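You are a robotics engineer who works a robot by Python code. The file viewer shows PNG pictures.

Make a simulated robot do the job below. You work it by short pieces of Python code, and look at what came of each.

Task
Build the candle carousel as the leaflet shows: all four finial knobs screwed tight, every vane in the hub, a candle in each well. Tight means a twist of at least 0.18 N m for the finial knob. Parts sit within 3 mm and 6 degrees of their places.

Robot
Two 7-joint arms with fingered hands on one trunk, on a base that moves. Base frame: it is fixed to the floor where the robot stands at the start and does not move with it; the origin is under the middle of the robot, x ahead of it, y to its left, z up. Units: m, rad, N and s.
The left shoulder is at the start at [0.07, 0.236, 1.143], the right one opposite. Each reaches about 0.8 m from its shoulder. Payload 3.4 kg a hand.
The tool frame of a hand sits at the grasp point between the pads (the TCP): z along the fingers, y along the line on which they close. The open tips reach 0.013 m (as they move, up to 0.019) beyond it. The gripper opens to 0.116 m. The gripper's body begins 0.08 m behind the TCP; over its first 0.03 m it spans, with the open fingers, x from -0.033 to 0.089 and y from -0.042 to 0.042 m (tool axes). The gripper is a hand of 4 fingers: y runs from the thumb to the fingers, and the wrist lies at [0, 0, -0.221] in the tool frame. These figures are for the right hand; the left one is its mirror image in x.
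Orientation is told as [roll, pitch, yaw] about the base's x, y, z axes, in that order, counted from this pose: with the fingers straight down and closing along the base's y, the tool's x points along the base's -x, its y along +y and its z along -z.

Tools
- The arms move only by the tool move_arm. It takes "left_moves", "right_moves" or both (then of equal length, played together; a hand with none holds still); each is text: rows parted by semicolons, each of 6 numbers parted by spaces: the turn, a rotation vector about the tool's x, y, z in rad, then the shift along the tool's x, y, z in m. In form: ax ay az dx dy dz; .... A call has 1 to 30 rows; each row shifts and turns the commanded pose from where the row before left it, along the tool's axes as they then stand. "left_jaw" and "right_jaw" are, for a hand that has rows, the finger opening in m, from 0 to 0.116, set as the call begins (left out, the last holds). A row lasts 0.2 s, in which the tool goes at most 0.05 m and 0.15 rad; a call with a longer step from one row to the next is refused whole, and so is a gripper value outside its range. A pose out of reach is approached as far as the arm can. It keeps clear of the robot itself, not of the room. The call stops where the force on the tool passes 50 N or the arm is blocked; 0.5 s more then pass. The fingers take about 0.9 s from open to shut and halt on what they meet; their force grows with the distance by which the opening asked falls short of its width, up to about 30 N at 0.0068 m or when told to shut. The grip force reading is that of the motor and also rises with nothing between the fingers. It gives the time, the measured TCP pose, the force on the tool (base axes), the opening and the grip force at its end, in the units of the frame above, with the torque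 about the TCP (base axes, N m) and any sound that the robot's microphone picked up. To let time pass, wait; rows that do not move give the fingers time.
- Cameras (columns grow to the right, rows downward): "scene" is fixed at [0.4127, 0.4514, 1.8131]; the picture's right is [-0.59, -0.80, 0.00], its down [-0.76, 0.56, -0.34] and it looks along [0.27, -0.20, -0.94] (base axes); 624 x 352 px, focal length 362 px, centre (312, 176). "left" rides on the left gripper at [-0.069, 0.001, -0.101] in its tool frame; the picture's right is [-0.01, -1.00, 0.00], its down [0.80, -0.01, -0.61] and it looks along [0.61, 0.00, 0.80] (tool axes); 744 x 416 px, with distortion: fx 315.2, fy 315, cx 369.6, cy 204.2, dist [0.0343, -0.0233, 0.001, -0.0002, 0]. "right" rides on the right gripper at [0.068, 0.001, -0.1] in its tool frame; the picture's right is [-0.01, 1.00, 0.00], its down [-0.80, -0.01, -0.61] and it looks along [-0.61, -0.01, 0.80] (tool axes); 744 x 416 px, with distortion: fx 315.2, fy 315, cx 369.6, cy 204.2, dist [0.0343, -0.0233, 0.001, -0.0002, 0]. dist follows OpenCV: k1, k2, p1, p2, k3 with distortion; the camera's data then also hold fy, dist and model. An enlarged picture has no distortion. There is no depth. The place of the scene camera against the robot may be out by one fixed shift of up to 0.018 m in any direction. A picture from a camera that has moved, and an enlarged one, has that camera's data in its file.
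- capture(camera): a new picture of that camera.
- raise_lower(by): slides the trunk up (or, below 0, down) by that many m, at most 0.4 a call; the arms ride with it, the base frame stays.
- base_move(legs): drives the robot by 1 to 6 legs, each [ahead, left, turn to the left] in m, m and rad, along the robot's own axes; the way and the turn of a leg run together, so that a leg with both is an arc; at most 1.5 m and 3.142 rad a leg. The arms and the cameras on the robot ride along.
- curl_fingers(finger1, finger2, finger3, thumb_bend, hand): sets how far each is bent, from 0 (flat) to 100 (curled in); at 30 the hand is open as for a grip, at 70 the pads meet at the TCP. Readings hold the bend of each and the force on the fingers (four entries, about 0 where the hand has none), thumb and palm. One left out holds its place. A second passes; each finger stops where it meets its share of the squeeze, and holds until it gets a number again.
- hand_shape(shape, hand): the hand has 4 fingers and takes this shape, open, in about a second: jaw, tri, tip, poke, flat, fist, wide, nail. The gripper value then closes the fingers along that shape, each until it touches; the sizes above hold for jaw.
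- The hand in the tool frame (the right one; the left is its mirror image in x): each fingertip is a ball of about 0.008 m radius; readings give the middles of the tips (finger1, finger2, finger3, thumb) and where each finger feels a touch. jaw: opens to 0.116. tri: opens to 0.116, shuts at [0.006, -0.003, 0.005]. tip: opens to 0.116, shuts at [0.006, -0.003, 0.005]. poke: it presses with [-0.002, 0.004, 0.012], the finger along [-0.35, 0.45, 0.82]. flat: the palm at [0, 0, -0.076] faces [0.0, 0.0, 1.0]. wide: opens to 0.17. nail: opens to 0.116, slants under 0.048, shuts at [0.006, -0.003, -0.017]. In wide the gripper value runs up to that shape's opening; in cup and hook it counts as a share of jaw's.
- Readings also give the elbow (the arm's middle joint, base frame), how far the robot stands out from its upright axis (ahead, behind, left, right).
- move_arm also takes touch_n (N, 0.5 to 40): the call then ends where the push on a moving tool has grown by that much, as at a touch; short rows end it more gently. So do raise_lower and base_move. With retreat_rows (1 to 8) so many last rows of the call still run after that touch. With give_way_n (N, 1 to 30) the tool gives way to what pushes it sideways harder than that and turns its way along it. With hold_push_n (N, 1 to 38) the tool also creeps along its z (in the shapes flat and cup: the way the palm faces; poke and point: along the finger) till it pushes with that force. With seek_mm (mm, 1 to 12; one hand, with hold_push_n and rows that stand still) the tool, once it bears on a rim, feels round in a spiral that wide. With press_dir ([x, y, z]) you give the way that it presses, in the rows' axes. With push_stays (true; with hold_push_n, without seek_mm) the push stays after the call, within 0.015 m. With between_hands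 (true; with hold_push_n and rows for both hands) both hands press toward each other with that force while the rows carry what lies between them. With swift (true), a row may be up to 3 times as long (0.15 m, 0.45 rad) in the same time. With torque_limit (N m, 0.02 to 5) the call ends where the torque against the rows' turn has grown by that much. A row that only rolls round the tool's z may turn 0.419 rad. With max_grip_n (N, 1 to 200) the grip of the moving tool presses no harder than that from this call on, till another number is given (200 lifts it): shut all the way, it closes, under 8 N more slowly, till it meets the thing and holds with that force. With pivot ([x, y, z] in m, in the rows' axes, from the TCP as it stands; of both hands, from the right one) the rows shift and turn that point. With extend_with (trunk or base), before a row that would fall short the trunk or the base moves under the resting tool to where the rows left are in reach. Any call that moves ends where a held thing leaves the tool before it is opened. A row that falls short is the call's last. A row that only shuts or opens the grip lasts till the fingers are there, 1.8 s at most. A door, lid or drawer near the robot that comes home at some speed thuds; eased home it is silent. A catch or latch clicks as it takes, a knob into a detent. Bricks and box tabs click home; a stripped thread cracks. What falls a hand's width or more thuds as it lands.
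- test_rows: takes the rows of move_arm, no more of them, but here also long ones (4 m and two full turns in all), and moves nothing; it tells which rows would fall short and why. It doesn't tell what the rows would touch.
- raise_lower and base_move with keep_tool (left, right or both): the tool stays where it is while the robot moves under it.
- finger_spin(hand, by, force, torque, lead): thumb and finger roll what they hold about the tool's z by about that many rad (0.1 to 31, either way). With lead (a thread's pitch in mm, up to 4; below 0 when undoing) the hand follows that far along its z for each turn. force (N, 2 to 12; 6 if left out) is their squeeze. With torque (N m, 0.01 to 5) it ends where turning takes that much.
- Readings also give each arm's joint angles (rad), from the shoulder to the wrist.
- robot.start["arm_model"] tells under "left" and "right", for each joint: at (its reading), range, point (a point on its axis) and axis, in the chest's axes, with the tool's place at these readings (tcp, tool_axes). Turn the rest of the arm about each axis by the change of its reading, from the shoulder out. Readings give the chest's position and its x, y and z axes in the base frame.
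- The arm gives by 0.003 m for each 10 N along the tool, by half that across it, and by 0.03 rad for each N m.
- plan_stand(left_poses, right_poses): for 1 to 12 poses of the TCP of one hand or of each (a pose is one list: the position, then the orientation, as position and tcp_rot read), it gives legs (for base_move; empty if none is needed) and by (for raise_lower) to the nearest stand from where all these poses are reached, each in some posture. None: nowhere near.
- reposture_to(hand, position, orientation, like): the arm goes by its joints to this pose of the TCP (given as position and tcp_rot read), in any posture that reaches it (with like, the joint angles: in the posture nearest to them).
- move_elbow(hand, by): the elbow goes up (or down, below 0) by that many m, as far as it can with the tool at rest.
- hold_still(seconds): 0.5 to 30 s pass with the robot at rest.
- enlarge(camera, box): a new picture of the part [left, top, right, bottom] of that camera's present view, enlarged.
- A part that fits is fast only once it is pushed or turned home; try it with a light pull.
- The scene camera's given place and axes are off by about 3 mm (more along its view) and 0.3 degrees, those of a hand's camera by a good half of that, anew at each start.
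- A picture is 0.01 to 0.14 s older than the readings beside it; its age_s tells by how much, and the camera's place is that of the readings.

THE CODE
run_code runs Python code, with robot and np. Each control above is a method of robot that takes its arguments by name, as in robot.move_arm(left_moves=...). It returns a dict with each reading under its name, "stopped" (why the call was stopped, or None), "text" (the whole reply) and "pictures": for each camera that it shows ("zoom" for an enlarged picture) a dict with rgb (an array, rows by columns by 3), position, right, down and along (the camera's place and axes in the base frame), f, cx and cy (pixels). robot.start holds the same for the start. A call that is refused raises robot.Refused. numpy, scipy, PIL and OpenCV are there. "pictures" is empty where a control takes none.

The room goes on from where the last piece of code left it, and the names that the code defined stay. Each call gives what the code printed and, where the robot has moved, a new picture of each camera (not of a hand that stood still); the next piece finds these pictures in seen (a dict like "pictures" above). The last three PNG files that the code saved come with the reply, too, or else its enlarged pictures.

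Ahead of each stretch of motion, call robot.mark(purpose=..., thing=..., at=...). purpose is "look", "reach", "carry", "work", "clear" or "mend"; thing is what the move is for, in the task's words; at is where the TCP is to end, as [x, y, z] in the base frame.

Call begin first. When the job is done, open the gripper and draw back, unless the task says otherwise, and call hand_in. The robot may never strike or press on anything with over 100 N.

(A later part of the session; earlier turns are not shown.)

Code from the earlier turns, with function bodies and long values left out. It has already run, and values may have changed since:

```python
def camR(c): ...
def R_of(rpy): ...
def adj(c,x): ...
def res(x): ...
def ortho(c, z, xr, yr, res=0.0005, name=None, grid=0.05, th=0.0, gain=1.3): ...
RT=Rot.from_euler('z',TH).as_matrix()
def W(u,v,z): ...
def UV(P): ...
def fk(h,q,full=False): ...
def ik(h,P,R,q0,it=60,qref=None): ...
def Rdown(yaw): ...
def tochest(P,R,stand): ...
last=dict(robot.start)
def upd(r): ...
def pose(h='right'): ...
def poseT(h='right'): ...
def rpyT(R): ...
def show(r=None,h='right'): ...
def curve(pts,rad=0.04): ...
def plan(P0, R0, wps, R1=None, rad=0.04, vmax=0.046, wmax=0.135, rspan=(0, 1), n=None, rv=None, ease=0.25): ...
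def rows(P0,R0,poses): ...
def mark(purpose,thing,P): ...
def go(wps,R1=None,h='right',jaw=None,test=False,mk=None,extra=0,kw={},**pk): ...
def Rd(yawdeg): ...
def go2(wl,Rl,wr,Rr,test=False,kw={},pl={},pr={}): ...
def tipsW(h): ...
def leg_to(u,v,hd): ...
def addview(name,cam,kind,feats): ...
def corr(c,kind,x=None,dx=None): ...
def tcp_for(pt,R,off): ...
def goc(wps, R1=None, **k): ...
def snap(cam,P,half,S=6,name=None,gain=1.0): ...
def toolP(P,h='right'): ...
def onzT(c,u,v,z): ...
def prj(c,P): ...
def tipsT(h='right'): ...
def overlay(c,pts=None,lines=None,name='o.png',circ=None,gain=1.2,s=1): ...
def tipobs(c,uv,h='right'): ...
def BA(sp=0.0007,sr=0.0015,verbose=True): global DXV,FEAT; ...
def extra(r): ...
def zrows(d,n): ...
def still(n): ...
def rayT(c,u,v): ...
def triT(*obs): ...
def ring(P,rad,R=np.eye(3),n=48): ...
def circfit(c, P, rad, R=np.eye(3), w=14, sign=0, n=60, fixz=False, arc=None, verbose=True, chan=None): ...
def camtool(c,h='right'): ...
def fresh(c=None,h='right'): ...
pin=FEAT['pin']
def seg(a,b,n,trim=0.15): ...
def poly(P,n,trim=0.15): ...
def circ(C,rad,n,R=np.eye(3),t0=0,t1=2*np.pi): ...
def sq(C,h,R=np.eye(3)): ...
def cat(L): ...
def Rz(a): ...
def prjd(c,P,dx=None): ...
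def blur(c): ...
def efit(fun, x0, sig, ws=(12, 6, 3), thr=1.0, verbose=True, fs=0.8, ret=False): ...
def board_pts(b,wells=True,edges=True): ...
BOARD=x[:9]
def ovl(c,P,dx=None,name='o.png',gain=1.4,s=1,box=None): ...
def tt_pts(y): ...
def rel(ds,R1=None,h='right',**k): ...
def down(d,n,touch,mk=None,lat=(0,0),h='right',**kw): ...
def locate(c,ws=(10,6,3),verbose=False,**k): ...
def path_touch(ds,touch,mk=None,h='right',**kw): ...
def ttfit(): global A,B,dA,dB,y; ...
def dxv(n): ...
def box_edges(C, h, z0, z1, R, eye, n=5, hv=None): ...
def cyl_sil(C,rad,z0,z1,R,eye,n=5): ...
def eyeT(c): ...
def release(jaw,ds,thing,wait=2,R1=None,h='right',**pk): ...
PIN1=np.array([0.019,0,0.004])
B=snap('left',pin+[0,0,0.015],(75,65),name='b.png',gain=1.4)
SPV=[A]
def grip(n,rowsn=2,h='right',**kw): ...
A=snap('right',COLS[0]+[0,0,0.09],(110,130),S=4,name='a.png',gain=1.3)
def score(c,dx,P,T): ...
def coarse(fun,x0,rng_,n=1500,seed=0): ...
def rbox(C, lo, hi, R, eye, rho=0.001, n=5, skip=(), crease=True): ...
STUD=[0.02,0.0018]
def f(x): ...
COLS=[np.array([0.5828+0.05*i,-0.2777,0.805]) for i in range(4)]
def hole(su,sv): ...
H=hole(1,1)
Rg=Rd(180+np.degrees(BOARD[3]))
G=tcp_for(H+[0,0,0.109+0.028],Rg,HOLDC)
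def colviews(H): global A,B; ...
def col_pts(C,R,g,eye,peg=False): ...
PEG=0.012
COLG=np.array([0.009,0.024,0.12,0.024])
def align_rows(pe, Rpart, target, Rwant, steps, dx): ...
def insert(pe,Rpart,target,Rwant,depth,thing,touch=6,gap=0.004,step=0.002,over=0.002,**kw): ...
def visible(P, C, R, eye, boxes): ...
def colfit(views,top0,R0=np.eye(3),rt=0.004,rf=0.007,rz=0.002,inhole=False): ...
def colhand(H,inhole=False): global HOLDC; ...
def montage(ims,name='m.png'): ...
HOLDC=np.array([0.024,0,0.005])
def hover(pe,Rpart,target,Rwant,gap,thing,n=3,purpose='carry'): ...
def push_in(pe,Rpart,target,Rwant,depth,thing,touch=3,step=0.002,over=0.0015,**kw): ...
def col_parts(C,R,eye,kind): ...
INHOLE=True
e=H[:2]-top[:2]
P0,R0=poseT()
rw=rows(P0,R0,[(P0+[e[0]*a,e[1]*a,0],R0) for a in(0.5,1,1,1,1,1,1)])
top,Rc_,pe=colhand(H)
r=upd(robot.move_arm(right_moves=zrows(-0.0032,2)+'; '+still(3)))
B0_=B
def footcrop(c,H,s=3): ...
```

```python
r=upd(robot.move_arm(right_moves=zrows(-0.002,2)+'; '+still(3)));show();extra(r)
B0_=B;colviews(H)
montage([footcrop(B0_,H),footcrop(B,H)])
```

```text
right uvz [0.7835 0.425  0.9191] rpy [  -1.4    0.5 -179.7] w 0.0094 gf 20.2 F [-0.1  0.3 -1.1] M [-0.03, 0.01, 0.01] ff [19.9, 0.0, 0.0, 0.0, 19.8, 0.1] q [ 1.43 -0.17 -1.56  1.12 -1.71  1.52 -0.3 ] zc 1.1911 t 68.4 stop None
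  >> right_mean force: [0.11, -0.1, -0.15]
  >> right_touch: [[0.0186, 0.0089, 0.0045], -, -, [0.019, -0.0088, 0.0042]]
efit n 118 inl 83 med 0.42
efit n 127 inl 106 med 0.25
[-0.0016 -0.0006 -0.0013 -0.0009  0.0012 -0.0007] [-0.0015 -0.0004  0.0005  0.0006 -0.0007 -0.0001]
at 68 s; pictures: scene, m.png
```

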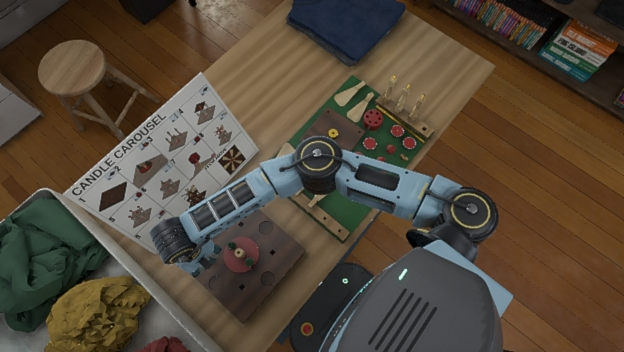

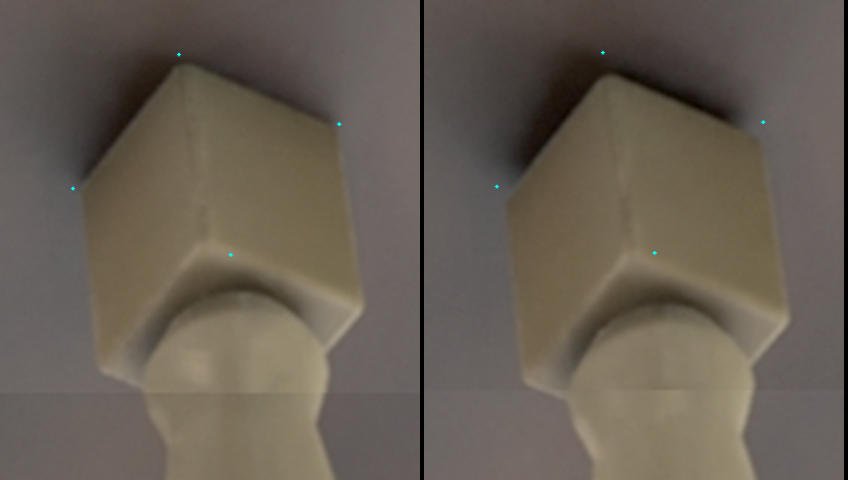

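```python
r=path_touch([[0.0003,0,-0.0015],[0.0003,0,-0.003],[0.0003,0,-0.0045],[0.0003,0,-0.006]],4,mk=('work','column'))
r=release(0.042,[[0,0,0.0005]],'column',wait=3,n=1)
def to_col(i):
    global A,G,Rg,INHOLE
    Rg=Rd(180);G=tcp_for(COLS[i]+[0,0,0.109],Rg,PIN1);P0,R0=poseT()
    r=goc([[P0[0],P0[1],0.985],[G[0]+0.01,G[1]+0.05,0.99],G+[0,0,0.047]],Rg,rspan=(0.1,0.6),rad=[0.025,0.03],mk=('reach','column'))
    A=snap('right',COLS[i]+[0,0,0.09],(70,130),S=4);fresh(A);INHOLE=True
    top,R,o=colfit([A],COLS[i]+[0,0,0.109],rf=0.005,rt=0.005,rz=0);print('tool',toolP(top));return top,R,o
top,Rc_,o=to_col(1)
B=snap('left',pin+[0,0,0.05],(80,80));locate(B)
montage([ovl(A,o[0][2],None,None),ovl(B,sq(H+[0,0,0.12],0.009),B['dx'],None)])
```

```text
right uvz [0.7849 0.4257 0.917 ] rpy [  -1.4    0.5 -179.7] w 0.0094 gf 19.4 F [-0.2 -0.3  0.6] M [0.0, -0.01, 0.01] ff [20.1, 0.0, 0.1, 0.0, 20.0, 0.0] q [ 1.43 -0.17 -1.56  1.11 -1.72  1.51 -0.3 ] zc 1.191 t 69.9 stop stopped in row 4 (right hand): the force on the tool changed by as much as was asked; the commanded pose now lies on the row's line, as far along as the tool got
  >> right_touch: [[0.0189, 0.0095, 0.004], -, -, [0.0195, -0.0088, 0.0036]]
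  >> stopped in row 4 (right hand): the force on the tool changed by as much as was asked; the commanded pose now lies on the row's line, as far along as the tool got
right uvz [0.7842 0.4252 0.9162] rpy [  -1.4    0.5 -179.7] w 0.0417 gf 0.1 F [ 0.2 -0.3 -0.5] M [0.02, 0.0, 0.02] ff [0.1, 0.1, 0.0, 0.0, 0.1, 0.1] q [ 1.43 -0.17 -1.56  1.11 -1.72  1.51 -0.3 ] zc 1.1911 t 71.7 stop None
right uvz [ 0.6152 -0.2788  0.9636] rpy [ -0.2   0.  179.8] w 0.0417 gf 0.1 F [-0.4 -0.8 -0.1] M [0.02, 0.02, -0.02] ff [0.0, 0.1, 0.1, 0.1, 0.0, 0.0] q [ 1.44  1.98 -1.51  1.82 -1.53  1.5  -1.74] zc 1.1952 t 77.6 stop None
efit n 102 inl 81 med 0.26
col grip pt [ 0.6336 -0.2763  0.9146] rot deg [ 0.05 -0.18 -0.06]
tool [0.019  0.0002 0.0481]
at 78 s; pictures: scene, right, m.png
```

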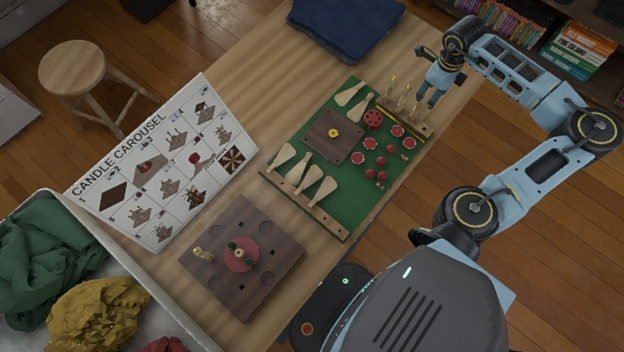

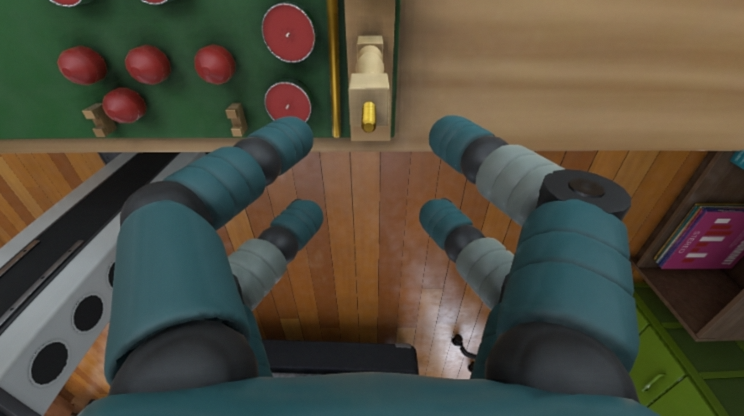

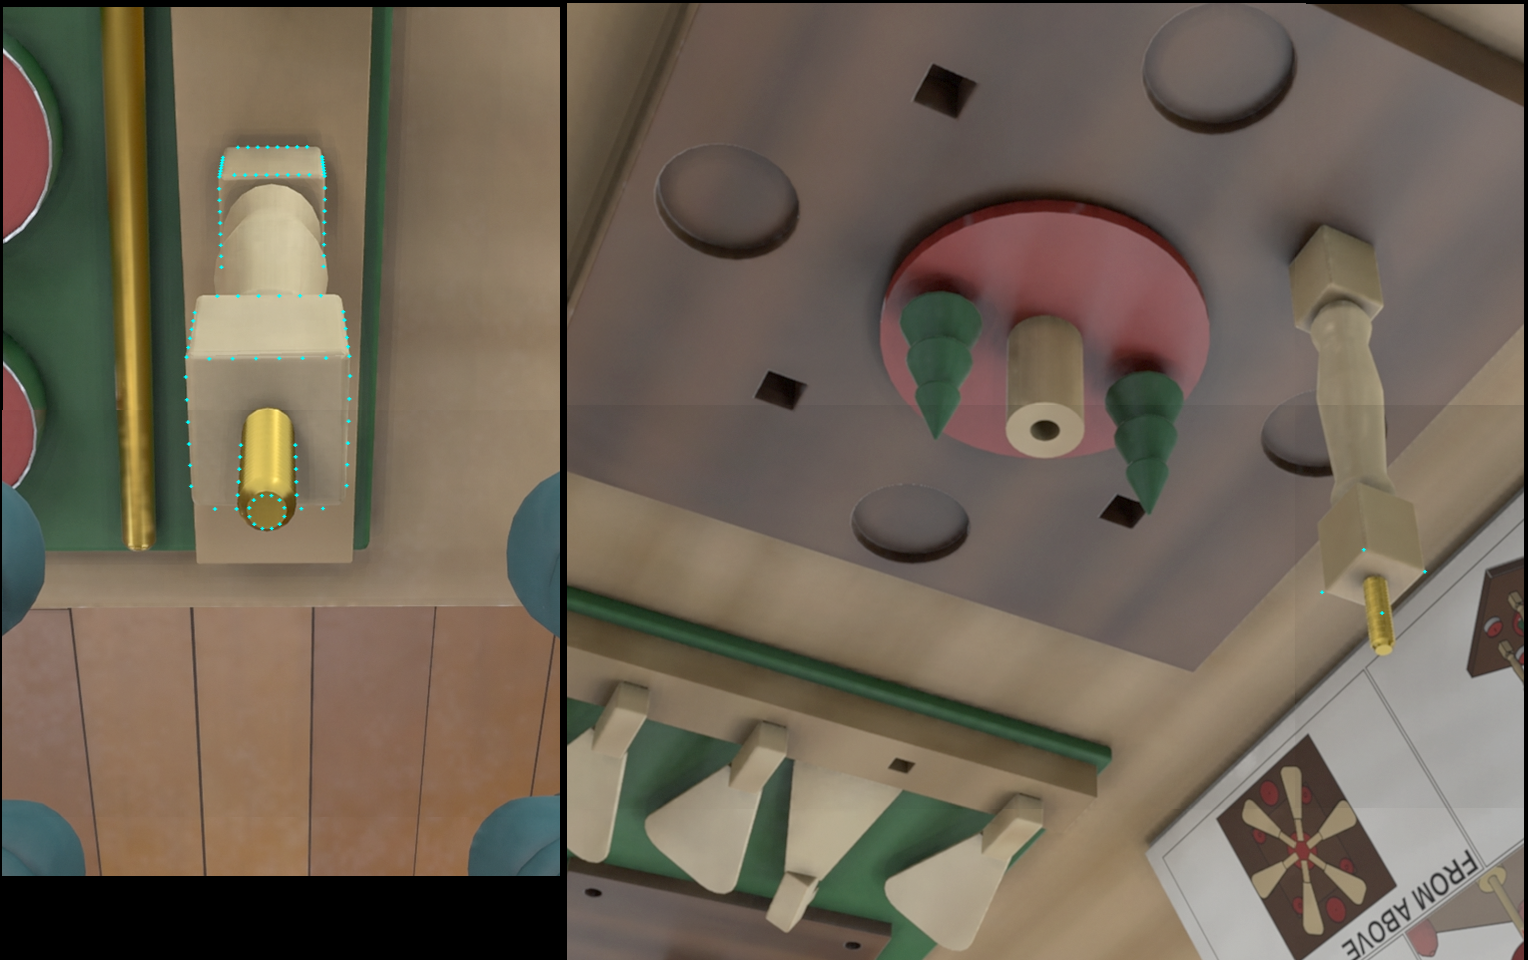

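```python
def take_col(top,H_):
    global H,HOLDC,INHOLE,Rc_,pe
    H=H_;G=tcp_for(top,Rd(180),PIN1)
    r=goc([G],Rd(180),vmax=0.02,mk=('reach','column'))
    r=grip(20,rowsn=8)
    HOLDC=np.array([0.019,0,0.004]);Rg=Rd(180+np.degrees(BOARD[3]))
    G=tcp_for(H+[0,0,0.109+PEG+0.006],Rg,HOLDC);P0,R0=poseT()
    r=rel([[0,0,0.022]],vmax=0.012,mk=('carry','column'))
    r=goc([[P0[0],P0[1]+0.05,1.005],[G[0],G[1],1.005],G],Rg,rad=[0.04,0.035],mk=('carry','column'));print(last['right_fingertips'])
    INHOLE=False;colviews(H);top,Rc_,pe=colhand(H)
take_col(top,hole(-1,1))
```

```text
right uvz [ 0.6164 -0.2767  0.919 ] rpy [ -0.3   0.  179.8] w 0.0417 gf 0.0 F [ 0.1 -0.3 -0.8] M [0.0, -0.01, 0.0] ff [0.0, 0.1, 0.0, 0.0, 0.0, 0.0] q [ 1.39  1.96 -1.61  1.8  -1.55  1.35 -1.73] zc 1.1952 t 78.6 stop None
right uvz [ 0.6162 -0.2769  0.9188] rpy [ -0.2   0.  179.8] w 0.0113 gf 20.7 F [-0.1  0.  -0.2] M [-0.08, -0.01, 0.0] ff [18.2, 0.1, 0.0, 0.0, 18.1, 0.1] q [ 1.39  1.96 -1.61  1.8  -1.55  1.35 -1.73] zc 1.1952 t 81.4 stop None
  >> right_mean force: [-0.06, -0.03, 0.29]
  >> right_touch: [[0.0193, 0.0067, 0.0037], -, -, [0.018, -0.0112, 0.0029]]
[[0.0189, 0.0121, 0.0037], [-0.0187, 0.0051, 0.0038], [-0.0194, -0.0049, 0.003], [0.0197, -0.0159, 0.0045]]
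right uvz [ 0.6151 -0.2777  0.9414] rpy [ -0.2   0.  179.8] w 0.0113 gf 19.8 F [-0.4 -0.  -0.3] M [-0.01, 0.02, 0.02] ff [18.2, 0.0, 0.0, 0.0, 18.1, 0.0] q [ 1.4   1.97 -1.55  1.81 -1.53  1.42 -1.74] zc 1.1952 t 82.5 stop None
  >> right_touch: [[0.0189, 0.0069, 0.0051], -, -, [0.0187, -0.0109, 0.0036]]
right uvz [0.6642 0.4248 0.9302] rpy [  0.2   0.1 179.8] w 0.0113 gf 19.8 F [-0.7  0.3 -1.4] M [-0.03, 0.01, 0.0] ff [18.3, 0.0, 0.0, 0.0, 18.5, 0.1] q [ 1.45 -0.1  -1.59  1.59 -1.69  1.56  0.12] zc 1.1897 t 88.2 stop None
  >> right_touch: [[0.0198, 0.0071, 0.0043], -, -, [0.0189, -0.0109, 0.0046]]
[[0.0189, 0.0121, 0.0037], [-0.0187, 0.0051, 0.0038], [-0.0194, -0.0049, 0.003], [0.0197, -0.0159, 0.0045]]
efit n 76 inl 61 med 0.31
efit n 166 inl 79 med 1.07
[-0.0011 -0.0007 -0.0012 -0.0006  0.0002 -0.0008] [ 0.0016  0.0005 -0.003  -0.0021  0.0004 -0.0007]
efit n 162 inl 102 med 0.57
col grip pt [0.6819 0.4271 0.927 ] rot deg [ 0.49 -0.65  0.11]
peg end - hole [-0.0035  0.0022  0.0036] in tool [ 0.0197 -0.0011  0.0034]
at 88 s; pictures: scene, right, m.png
```

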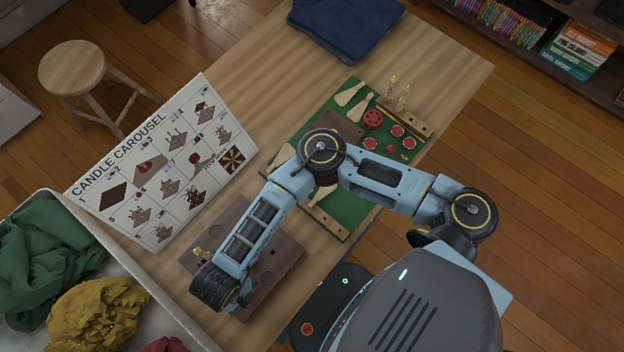

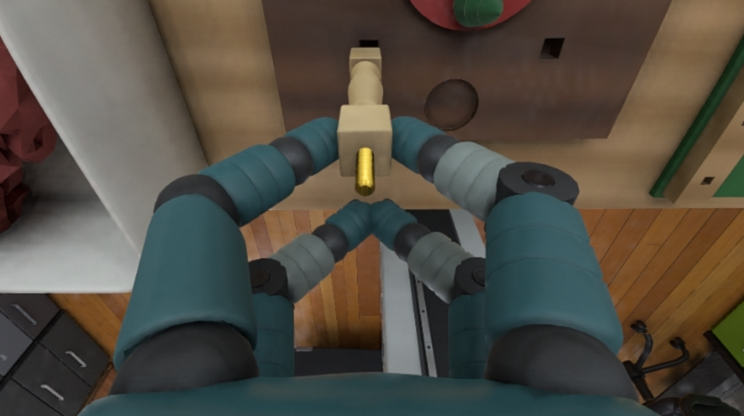

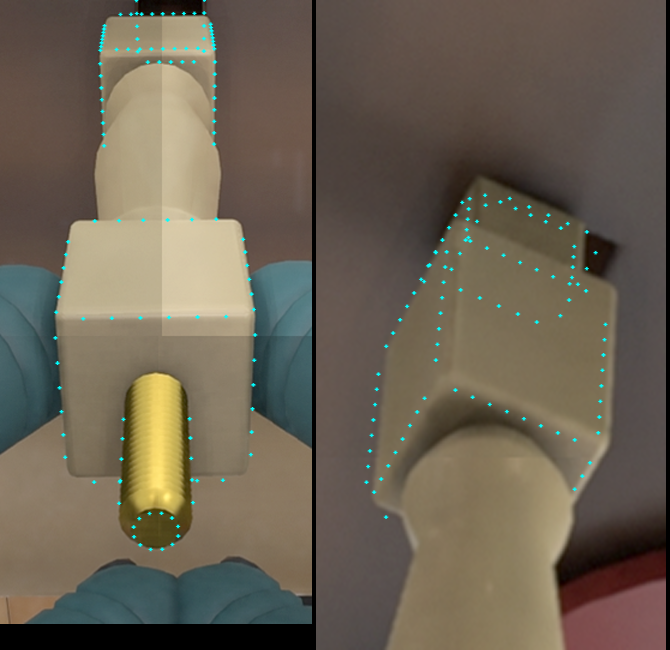

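```python
def locate(c,ws=(6,4,3),verbose=False,extra=None,**k):
    P,T=board_pts(BOARD,**k)
    if extra is not None: P,T=cat([(P,T),extra])
    uv=prjd(c,P);Hh,Ww=c['rgb'].shape[:2];m=(uv[:,0]>-20)&(uv[:,1]>-20)&(uv[:,0]<Ww+20)&(uv[:,1]<Hh+20);P,T=P[m],T[m]
    # coarse: shift across the line of sight, then along all axes
    Rc=RT.T@camR(c);best=[]
    for a in np.arange(-.005,.0051,.0005):
        for b in np.arange(-.005,.0051,.0005):
            d=np.r_[Rc@[a,b,0],0,0,0];best.append((score(c,d,P,T),a,b))
    _,a,b=max(best);d0=np.r_[Rc@[a,b,0],0,0,0]
    dx=efit(lambda x:[(c,x,P,T)],d0,[0.002]*3+[0.002]*3,ws=ws,verbose=verbose);c['dx']=dx;return dx
print(locate(A,verbose=True),locate(B,verbose=True))
top,Rc_,pe=colhand(H)
```

```text
efit n 76 inl 62 med 0.33
efit n 163 inl 113 med 0.48
[-0.0011 -0.0007 -0.0012 -0.0005 -0.0001 -0.0008] [-0.0021  0.0004  0.0007  0.0022 -0.0014  0.0011]
efit n 184 inl 111 med 0.73
col grip pt [0.681  0.4272 0.9249] rot deg [ 0.56 -0.73 -1.05]
peg end - hole [-0.0042  0.0024  0.0015] in tool [ 0.0189 -0.0012  0.0056]
at 88 s; pictures: m.png
```

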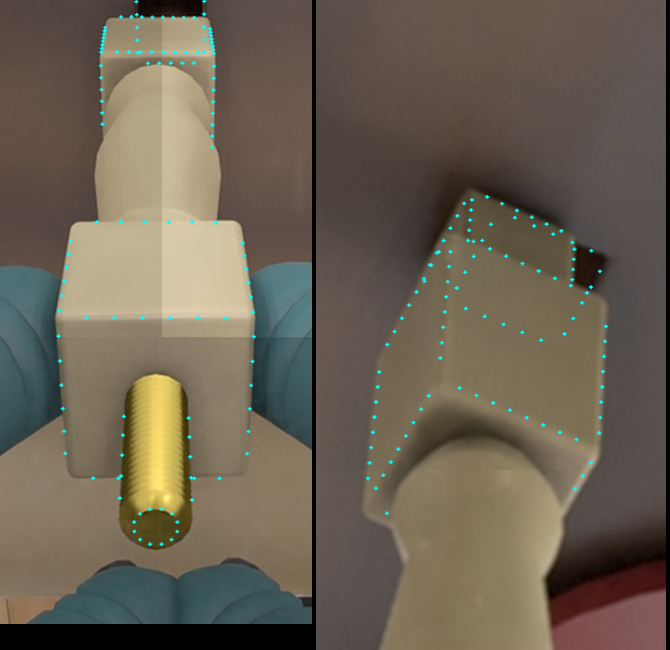

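```python
PEG=0.013;pe=pe-[0,0,0.001]
def finish_col():
    global top,Rc_,pe,INHOLE
    r=hover(pe,Rc_,H,Rz(BOARD[3]),0.003,'column')
    colviews(H);top,Rc_,pe=colhand(H)
    if np.linalg.norm((pe-H)[:2])>0.0018: print('not close');return False
    r=push_in(pe,Rc_,H,Rz(BOARD[3]),PEG,'column',over=0.002)
    INHOLE=True;colviews(H);top,Rc_,pe=colhand(H);return True
finish_col()
```

```text
right uvz [0.6702 0.4225 0.9326] rpy [   0.8   -0.7 -179.3] w 0.0113 gf 20.2 F [-0.2  0.   0.7] M [0.01, 0.02, -0.02] ff [18.4, 0.0, 0.1, 0.1, 18.5, 0.0] q [ 1.46 -0.11 -1.59  1.56 -1.67  1.58  0.08] zc 1.1898 t 89.3 stop None
  >> right_touch: [[0.0187, 0.0061, 0.0033], -, -, [0.0186, -0.0114, 0.0039]]
efit n 75 inl 58 med 0.36
efit n 170 inl 125 med 0.4
[-0.0007 -0.0005 -0.0006 -0.0003  0.0001 -0.0009] [-0.0016  0.0005  0.0006  0.0018 -0.001   0.0007]
efit n 192 inl 113 med 0.65
col grip pt [0.688  0.4257 0.9281] rot deg [-0.18  0.33  0.02]
peg end - hole [ 0.0005 -0.0006  0.0037] in tool [ 0.0192 -0.0012  0.0049]
right uvz [0.6697 0.4239 0.9163] rpy [   0.6   -0.3 -179.4] w 0.0113 gf 20.1 F [ 0.5 -0.2 -0.1] M [0.01, 0.02, 0.02] ff [19.0, 0.0, 0.0, 0.0, 18.9, 0.0] q [ 1.44 -0.11 -1.62  1.56 -1.7   1.54  0.08] zc 1.1897 t 92.2 stop stopped in row 11 (right hand): the force on the tool changed by as much as was asked; the commanded pose now lies on the row's line, as far along as the tool got
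  >> right_touch: [[0.0195, 0.0074, 0.0032], -, -, [0.0185, -0.0107, 0.0039]]
  >> stopped in row 11 (right hand): the force on the tool changed by as much as was asked; the commanded pose now lies on the row's line, as far along as the tool got
sunk about 0.0138
efit n 71 inl 51 med 0.45
efit n 170 inl 114 med 0.55
[-0.0019 -0.0009  0.0001 -0.0008  0.0006 -0.0007] [-0.0018  0.0004  0.0006  0.002  -0.0013  0.0007]
efit n 163 inl 103 med 0.56
col grip pt [0.6866 0.4265 0.9125] rot deg [-0.15 -0.08  0.18]
peg end - hole [-0.      0.0003 -0.0119] in tool [ 0.0192 -0.0012  0.0045]
at 92 s; pictures: scene, right, m.png
```

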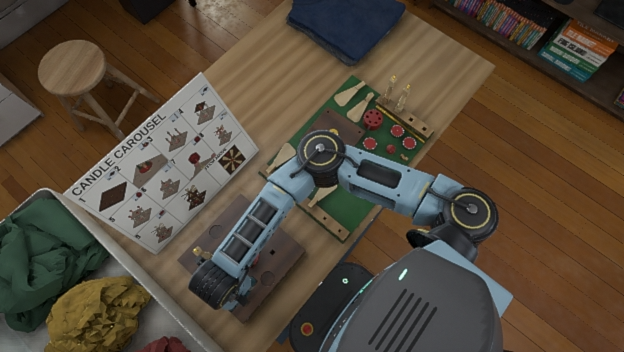

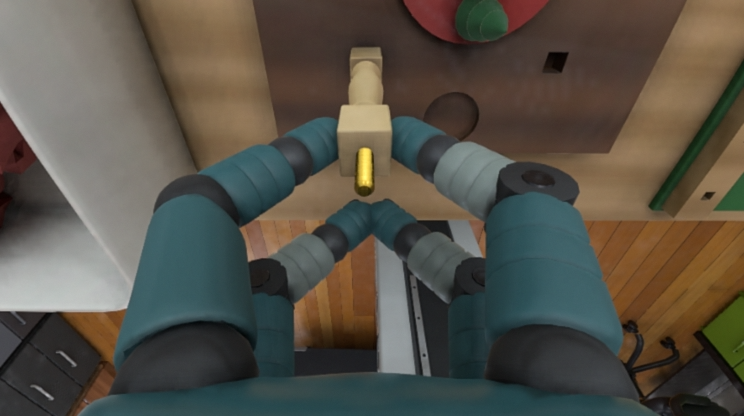

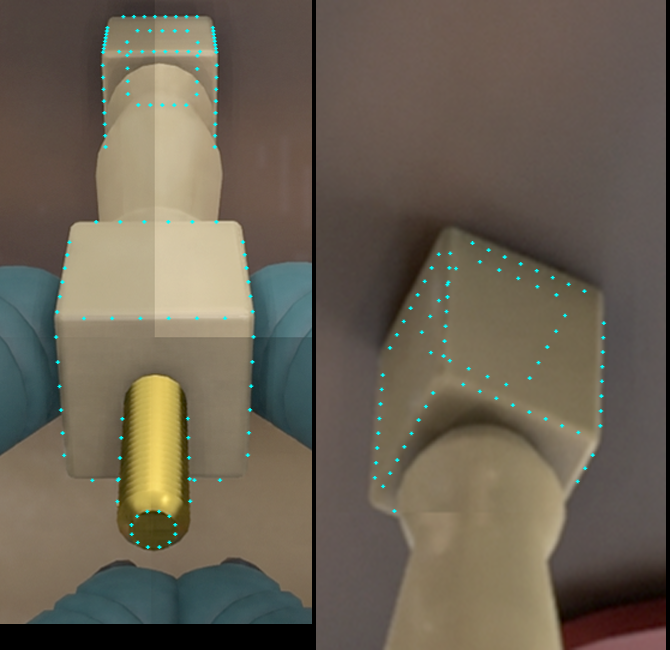

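```python
def take_col(top,H_):
    global H,HOLDC,INHOLE,Rc_,pe
    H=H_;G=tcp_for(top,Rd(180),PIN1)
    r=goc([G],Rd(180),vmax=0.02,mk=('reach','column'))
    r=grip(20,rowsn=8)
    HOLDC=np.array([0.019,0,0.004]);Rg=Rd(180+np.degrees(BOARD[3]))
    G=tcp_for(H+[0.002,0,0.109+PEG+0.009],Rg,HOLDC);P0,R0=poseT()
    r=rel([[0,0,0.022]],vmax=0.012,mk=('carry','column'))
    r=goc([[P0[0],P0[1]+0.05,1.0],[G[0],G[1],1.0],G],Rg,rad=[0.04,0.035],mk=('carry','column'));print(last['right_fingertips'])
    INHOLE=False;colviews(H);top,Rc_,pe=colhand(H)
def let_go(jaw,thing,n=4):
    mark('clear',thing,poseT()[0]);r=upd(robot.move_arm(right_moves=still(n),right_jaw=jaw));show();return r
r=let_go(0.042,'column')
top,Rc_,o=to_col(2)
if abs(toolP(top)[0]-0.019)<0.005 and abs(toolP(top)[1])<0.004: take_col(top,hole(1,-1))
```

```text
right uvz [0.6696 0.4239 0.9163] rpy [   0.6   -0.3 -179.4] w 0.041 gf 0.0 F [-1.   0.3 -0.6] M [-0.01, 0.0, 0.01] ff [0.1, 0.1, 0.0, 0.1, 0.0, 0.1] q [ 1.44 -0.11 -1.62  1.56 -1.7   1.54  0.08] zc 1.1898 t 94.0 stop None
right uvz [ 0.6649 -0.278   0.9654] rpy [   0.     0.1 -179.9] w 0.041 gf 0.1 F [-0.4  0.4 -0.3] M [0.01, 0.04, -0.02] ff [0.1, 0.0, 0.1, 0.0, 0.0, 0.0] q [ 1.32  1.81 -1.37  1.68 -1.52  1.52 -1.7 ] zc 1.1886 t 99.7 stop None
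efit n 101 inl 70 med 0.35
col grip pt [ 0.6853 -0.2768  0.9145] rot deg [ 0.06 -0.08 -0.36]
tool [0.0188 0.0004 0.0515]
right uvz [ 0.6651 -0.2765  0.9185] rpy [   0.     0.  -179.9] w 0.041 gf 0.1 F [-0.6  0.1 -0.3] M [0.0, -0.01, -0.01] ff [0.0, 0.0, 0.0, 0.0, 0.1, 0.0] q [ 1.25  1.79 -1.46  1.67 -1.52  1.36 -1.7 ] zc 1.1886 t 101.0 stop None
right uvz [ 0.6652 -0.2766  0.9185] rpy [   0.     0.  -179.9] w 0.0087 gf 20.5 F [ 0.8 -0.8  0.6] M [-0.01, 0.0, 0.03] ff [19.5, 0.1, 0.0, 0.0, 19.4, 0.1] q [ 1.25  1.79 -1.46  1.67 -1.52  1.36 -1.7 ] zc 1.1886 t 103.6 stop None
  >> right_mean force: [0.02, -0.11, 0.04]
  >> right_touch: [[0.0192, 0.0109, 0.004], -, -, [0.0189, -0.0067, 0.0043]]
[[0.0188, 0.0161, 0.0038], [-0.0185, 0.005, 0.0033], [-0.0194, -0.0047, 0.0039], [0.0195, -0.0115, 0.0039]]
right uvz [ 0.6652 -0.2774  0.9399] rpy [   0.     0.1 -179.9] w 0.0087 gf 19.9 F [ 0.2  0.3 -0.4] M [0.04, -0.01, 0.01] ff [19.6, 0.0, 0.0, 0.1, 19.5, 0.0] q [ 1.33  1.8  -1.46  1.68 -1.53  1.44 -1.7 ] zc 1.1879 t 104.7 stop None
  >> right_touch: [[0.0189, 0.0114, 0.0044], -, -, [0.0183, -0.0076, 0.0035]]
right uvz [0.7913 0.3067 0.9368] rpy [  0.1  -0.2 179.5] w 0.0087 gf 19.9 F [0.7 0.7 0.6] M [0.03, 0.02, -0.02] ff [19.5, 0.0, 0.1, 0.0, 19.6, 0.0] q [ 1.44  0.24 -1.52  1.52 -1.7   1.58 -0.29] zc 1.1915 t 110.0 stop None
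  >> right_touch: [[0.0192, 0.0116, 0.0039], -, -, [0.0185, -0.0063, 0.0045]]
[[0.0188, 0.0161, 0.0038], [-0.0185, 0.005, 0.0033], [-0.0194, -0.0047, 0.0039], [0.0195, -0.0115, 0.0039]]
efit n 129 inl 79 med 0.6
efit n 127 inl 106 med 0.33
[-0.0014 -0.0007 -0.0004 -0.      0.0003 -0.0007] [-0.0011  0.0012  0.0006  0.0015 -0.0012 -0.001 ]
efit n 194 inl 103 med 0.87
col grip pt [0.8095 0.3043 0.9336] rot deg [ 1.76  0.11 -0.27]
peg end - hole [0.0029 0.0025 0.0093] in tool [0.0195 0.0031 0.0027]
at 110 s; pictures: scene, right, m.png
```

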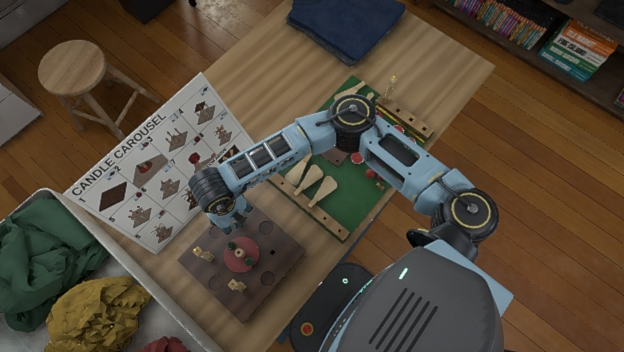

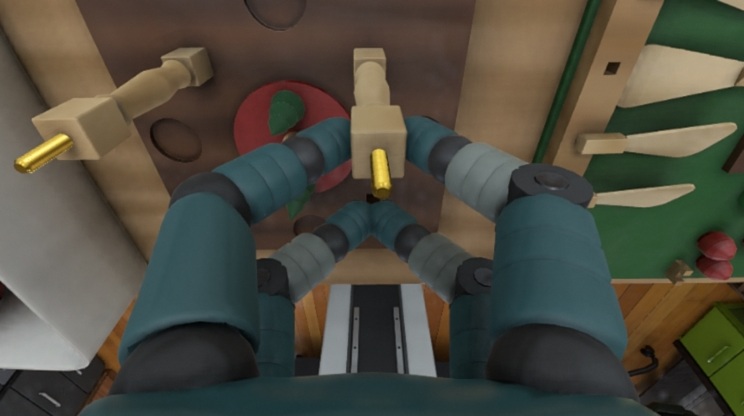

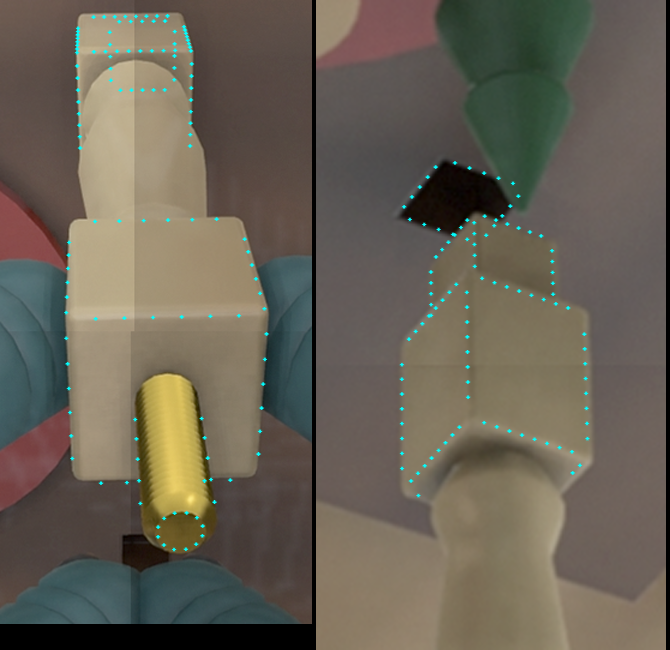

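```python
finish_col()
```

```text
right uvz [0.7883 0.3068 0.9292] rpy [  1.9   0.2 179.7] w 0.0087 gf 20.5 F [ 0.2  0.5 -0.1] M [-0.02, -0.02, -0.03] ff [19.6, 0.0, 0.0, 0.0, 19.7, 0.0] q [ 1.44  0.22 -1.54  1.52 -1.71  1.6  -0.27] zc 1.1915 t 110.9 stop None
  >> right_touch: [[0.0194, 0.011, 0.0042], -, -, [0.0193, -0.0073, 0.0047]]
efit n 129 inl 84 med 0.51
efit n 125 inl 104 med 0.31
[-0.0003  0.0006  0.0016 -0.0003  0.     -0.0006] [-0.0011  0.0011  0.0005  0.0014 -0.0011 -0.0009]
efit n 186 inl 95 med 0.85
col grip pt [0.8059 0.3045 0.9282] rot deg [-0.12 -0.18 -0.31]
peg end - hole [-0.0002 -0.0013  0.0038] in tool [0.0194 0.0031 0.0029]
right uvz [0.791  0.3067 0.9133] rpy [  1.8  -0.2 180. ] w 0.0087 gf 19.9 F [-0.7  0.1  0.1] M [0.0, 0.0, 0.03] ff [19.6, 0.0, 0.0, 0.0, 19.6, 0.0] q [ 1.42  0.22 -1.56  1.5  -1.73  1.57 -0.3 ] zc 1.1915 t 113.8 stop stopped in row 11 (right hand): the force on the tool changed by as much as was asked; the commanded pose now lies on the row's line, as far along as the tool got
  >> right_touch: [[0.0193, 0.0112, 0.0039], -, -, [0.0183, -0.0068, 0.0049]]
  >> stopped in row 11 (right hand): the force on the tool changed by as much as was asked; the commanded pose now lies on the row's line, as far along as the tool got
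sunk about 0.0123
efit n 116 inl 71 med 0.56
efit n 118 inl 98 med 0.33
[-0.0019 -0.001   0.0002  0.0001 -0.0004  0.0007] [-0.0012  0.0012  0.0006  0.0015 -0.0012 -0.0007]
efit n 144 inl 90 med 0.42
col grip pt [0.8078 0.3051 0.9136] rot deg [ 0.3   0.33 -0.02]
peg end - hole [ 0.0006  0.0002 -0.0108] in tool [0.0202 0.0032 0.0015]
at 114 s; pictures: scene, right, m.png
```

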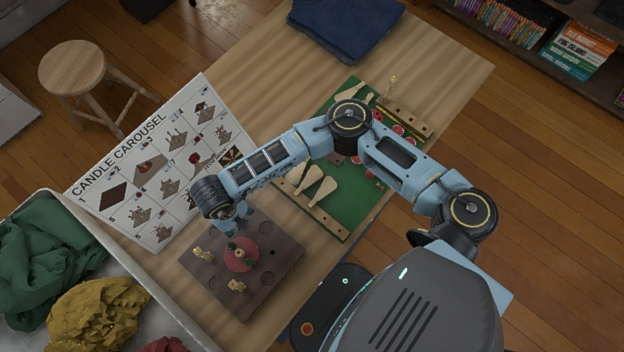

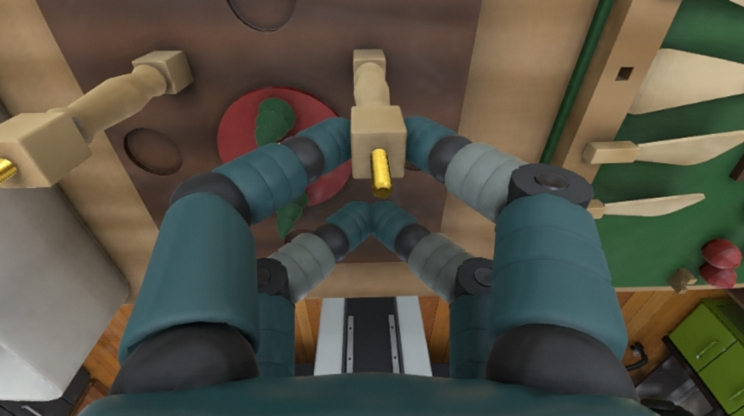

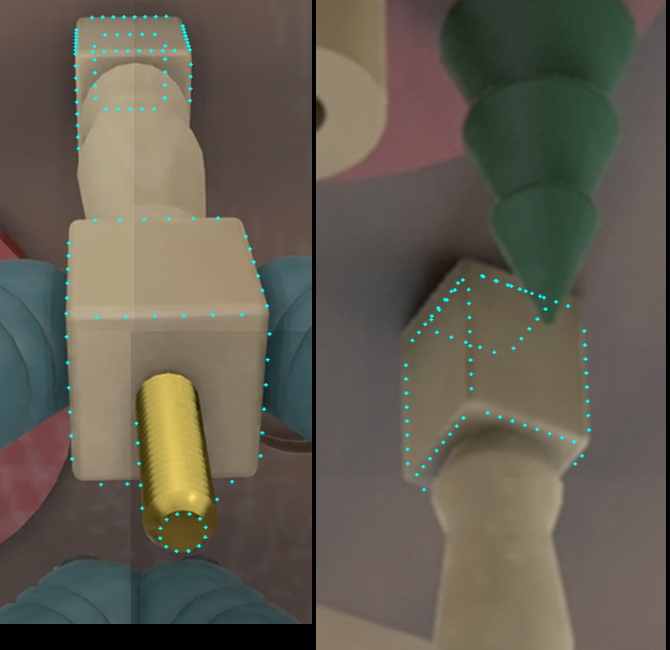

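```python
r=let_go(0.042,'column')
top,Rc_,o=to_col(3)
SPV.append(snap('right',[0.66,-0.22,0.795],(260,110),S=4))
if abs(toolP(top)[0]-0.019)<0.005 and abs(toolP(top)[1])<0.004: take_col(top,hole(-1,-1))
```

```text
right uvz [0.7896 0.3077 0.9134] rpy [  1.8  -0.2 180. ] w 0.042 gf 0.2 F [-0.6 -0.1 -1. ] M [0.04, 0.02, 0.0] ff [0.0, 0.0, 0.1, 0.0, 0.0, 0.1] q [ 1.42  0.22 -1.56  1.5  -1.73  1.57 -0.29] zc 1.1915 t 115.5 stop None
right uvz [ 0.7127 -0.2767  0.9654] rpy [ -0.2   0.1 180. ] w 0.042 gf 0.1 F [-0.2  1.  -0.1] M [-0.01, 0.0, 0.0] ff [0.1, 0.0, 0.0, 0.1, 0.0, 0.0] q [ 1.3   1.64 -1.33  1.52 -1.55  1.54 -1.69] zc 1.1908 t 120.6 stop None
efit n 103 inl 77 med 0.33
col grip pt [ 0.734  -0.2786  0.9152] rot deg [ 0.02 -0.06 -0.33]
tool [0.0213 0.001  0.0514]
right uvz [ 0.7144 -0.2788  0.9185] rpy [ -0.2   0.  180. ] w 0.042 gf 0.1 F [-0.3 -0.3 -0.1] M [0.0, 0.05, 0.0] ff [0.0, 0.0, 0.0, 0.0, 0.1, 0.0] q [ 1.22  1.61 -1.39  1.49 -1.54  1.4  -1.7 ] zc 1.1908 t 121.8 stop None
right uvz [ 0.7144 -0.2789  0.9185] rpy [ -0.1   0.  180. ] w 0.0106 gf 20.1 F [-0.4 -0.1  0. ] M [-0.01, -0.06, 0.01] ff [19.0, 0.0, 0.0, 0.0, 18.8, 0.0] q [ 1.22  1.62 -1.39  1.49 -1.54  1.4  -1.7 ] zc 1.1908 t 124.5 stop None
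  >> right_mean force: [-0.07, -0.07, 0.05]
  >> right_touch: [[0.0186, 0.0086, 0.004], -, -, [0.019, -0.0097, 0.0038]]
[[0.0189, 0.0141, 0.0036], [-0.0193, 0.0051, 0.0043], [-0.0197, -0.0049, 0.0032], [0.0192, -0.0141, 0.0043]]
right uvz [ 0.7142 -0.2782  0.94  ] rpy [ -0.2   0.1 180. ] w 0.0106 gf 20.1 F [-0.3 -0.1 -0.4] M [-0.02, 0.04, 0.02] ff [18.9, 0.0, 0.0, 0.0, 19.0, 0.1] q [ 1.24  1.62 -1.35  1.5  -1.54  1.46 -1.7 ] zc 1.1908 t 125.7 stop None
  >> right_touch: [[0.0188, 0.0085, 0.0041], -, -, [0.0189, -0.0093, 0.0046]]
right uvz [0.6738 0.306  0.9361] rpy [  0.4   0.  179.5] w 0.0105 gf 19.8 F [ 0.5 -0.  -0.8] M [0.0, -0.04, -0.01] ff [18.6, 0.1, 0.1, 0.0, 18.6, 0.0] q [ 1.4   0.32 -1.53  1.99 -1.72  1.63  0.09] zc 1.1913 t 130.8 stop None
  >> right_touch: [[0.0191, 0.009, 0.0034], -, -, [0.0188, -0.0088, 0.0041]]
[[0.0192, 0.0129, 0.0046], [-0.0193, 0.0051, 0.0043], [-0.0197, -0.0049, 0.0032], [0.0192, -0.0141, 0.0043]]
efit n 67 inl 36 med 0.99
efit n 119 inl 92 med 0.35
[-0.001  -0.0001  0.0007 -0.0004 -0.0001 -0.0008] [-0.0013  0.0007 -0.0002  0.0007 -0.0007  0.0001]
efit n 182 inl 104 med 0.65
col grip pt [0.6911 0.3067 0.9331] rot deg [ 0.9   0.12 -0.95]
peg end - hole [0.0044 0.0027 0.0087] in tool [0.0208 0.0005 0.0033]
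at 131 s; pictures: scene, right, m.png
```

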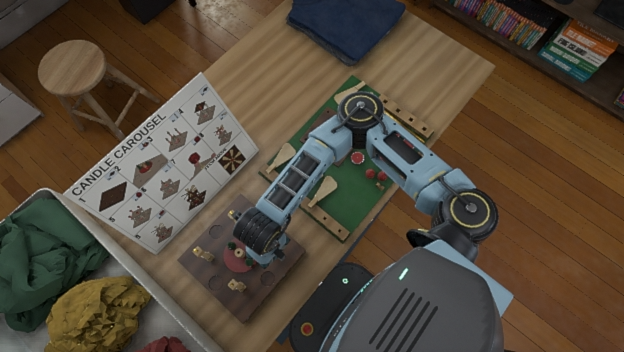

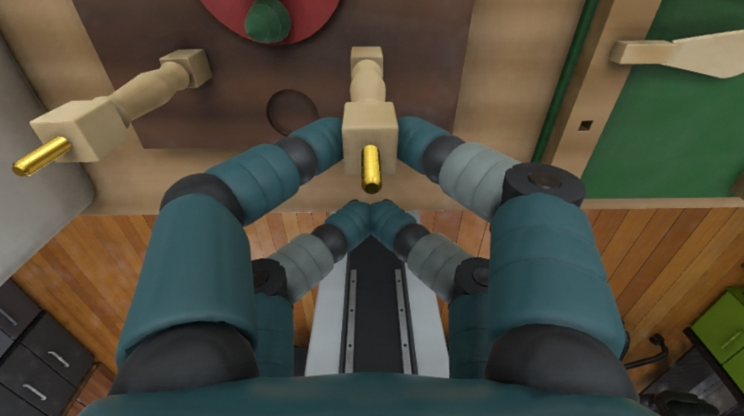

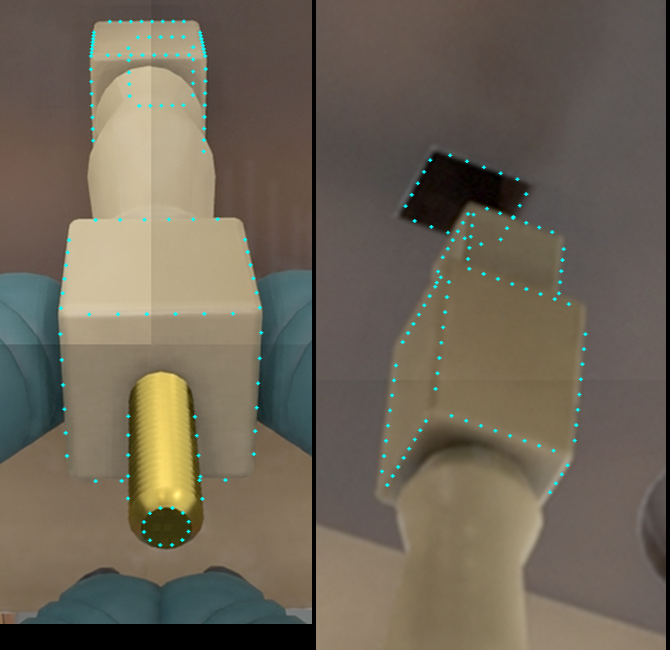

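```python
CEN=BOARD[:3].copy()
TTRING=circ([CEN[0],CEN[1],0.8096],0.048,48)
def colviews(H):
    global A,B
    A=snap('right',H+[0,0,0.06],(280,170),S=3);B=snap('left',H+[0,0,0.05],(70,75),S=6)
    print(locate(A,verbose=True,extra=TTRING),locate(B,verbose=True));fresh(A)
colviews(H);top,Rc_,pe=colhand(H)
finish_col()
```

```text
efit n 86 inl 56 med 0.6
efit n 118 inl 89 med 0.37
[-0.001   0.0002  0.0005 -0.0013 -0.0002  0.0001] [-0.0013  0.0008 -0.0002  0.0008 -0.0009  0.0002]
efit n 183 inl 104 med 0.71
col grip pt [0.6912 0.3068 0.9331] rot deg [ 0.85  0.14 -0.81]
peg end - hole [0.0044 0.0027 0.0087] in tool [0.0209 0.0006 0.0032]
right uvz [0.6679 0.3058 0.9297] rpy [  0.8   0.1 180. ] w 0.0105 gf 20.4 F [ 0.9  0.2 -0.3] M [0.0, -0.03, -0.03] ff [18.5, 0.0, 0.0, 0.0, 18.6, 0.0] q [ 1.4   0.32 -1.55  2.   -1.74  1.62  0.1 ] zc 1.1913 t 131.7 stop None
  >> right_touch: [[0.019, 0.009, 0.0049], -, -, [0.0186, -0.0083, 0.004]]
efit n 80 inl 58 med 0.5
efit n 124 inl 96 med 0.43
[-0.002  -0.0005  0.0015 -0.0012 -0.0007 -0.0007] [-0.0012  0.0007 -0.0002  0.0006 -0.0005  0.0004]
efit n 182 inl 106 med 0.69
col grip pt [0.6874 0.3059 0.9275] rot deg [ 0.39 -0.12 -0.25]
peg end - hole [0.0012 0.0008 0.0031] in tool [0.021  0.0006 0.0032]
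right uvz [0.6664 0.305  0.9141] rpy [   1.4    0.1 -179.9] w 0.0106 gf 19.8 F [-0.   0.4  1.4] M [0.01, -0.08, -0.03] ff [19.8, 0.1, 0.1, 0.0, 19.9, 0.0] q [ 1.37  0.31 -1.58  1.99 -1.77  1.61  0.1 ] zc 1.1913 t 134.6 stop stopped in row 11 (right hand): the force on the tool changed by as much as was asked; the commanded pose now lies on the row's line, as far along as the tool got
  >> right_touch: [[0.0185, 0.0092, 0.0037], -, -, [0.0192, -0.0088, 0.0048]]
  >> stopped in row 11 (right hand): the force on the tool changed by as much as was asked; the commanded pose now lies on the row's line, as far along as the tool got
sunk about 0.0119
efit n 88 inl 54 med 0.66
efit n 111 inl 77 med 0.41
[-0.0009 -0.0007  0.0011  0.0003 -0.0004  0.0007] [-0.0013  0.0006 -0.0004  0.0006 -0.0008  0.0007]
efit n 163 inl 99 med 0.72
col grip pt [0.6853 0.3062 0.9121] rot deg [-0.2  -0.49 -0.86]
peg end - hole [-0.     -0.0002 -0.0123] in tool [0.0207 0.0004 0.0033]
at 135 s; pictures: scene, right, m.png
```

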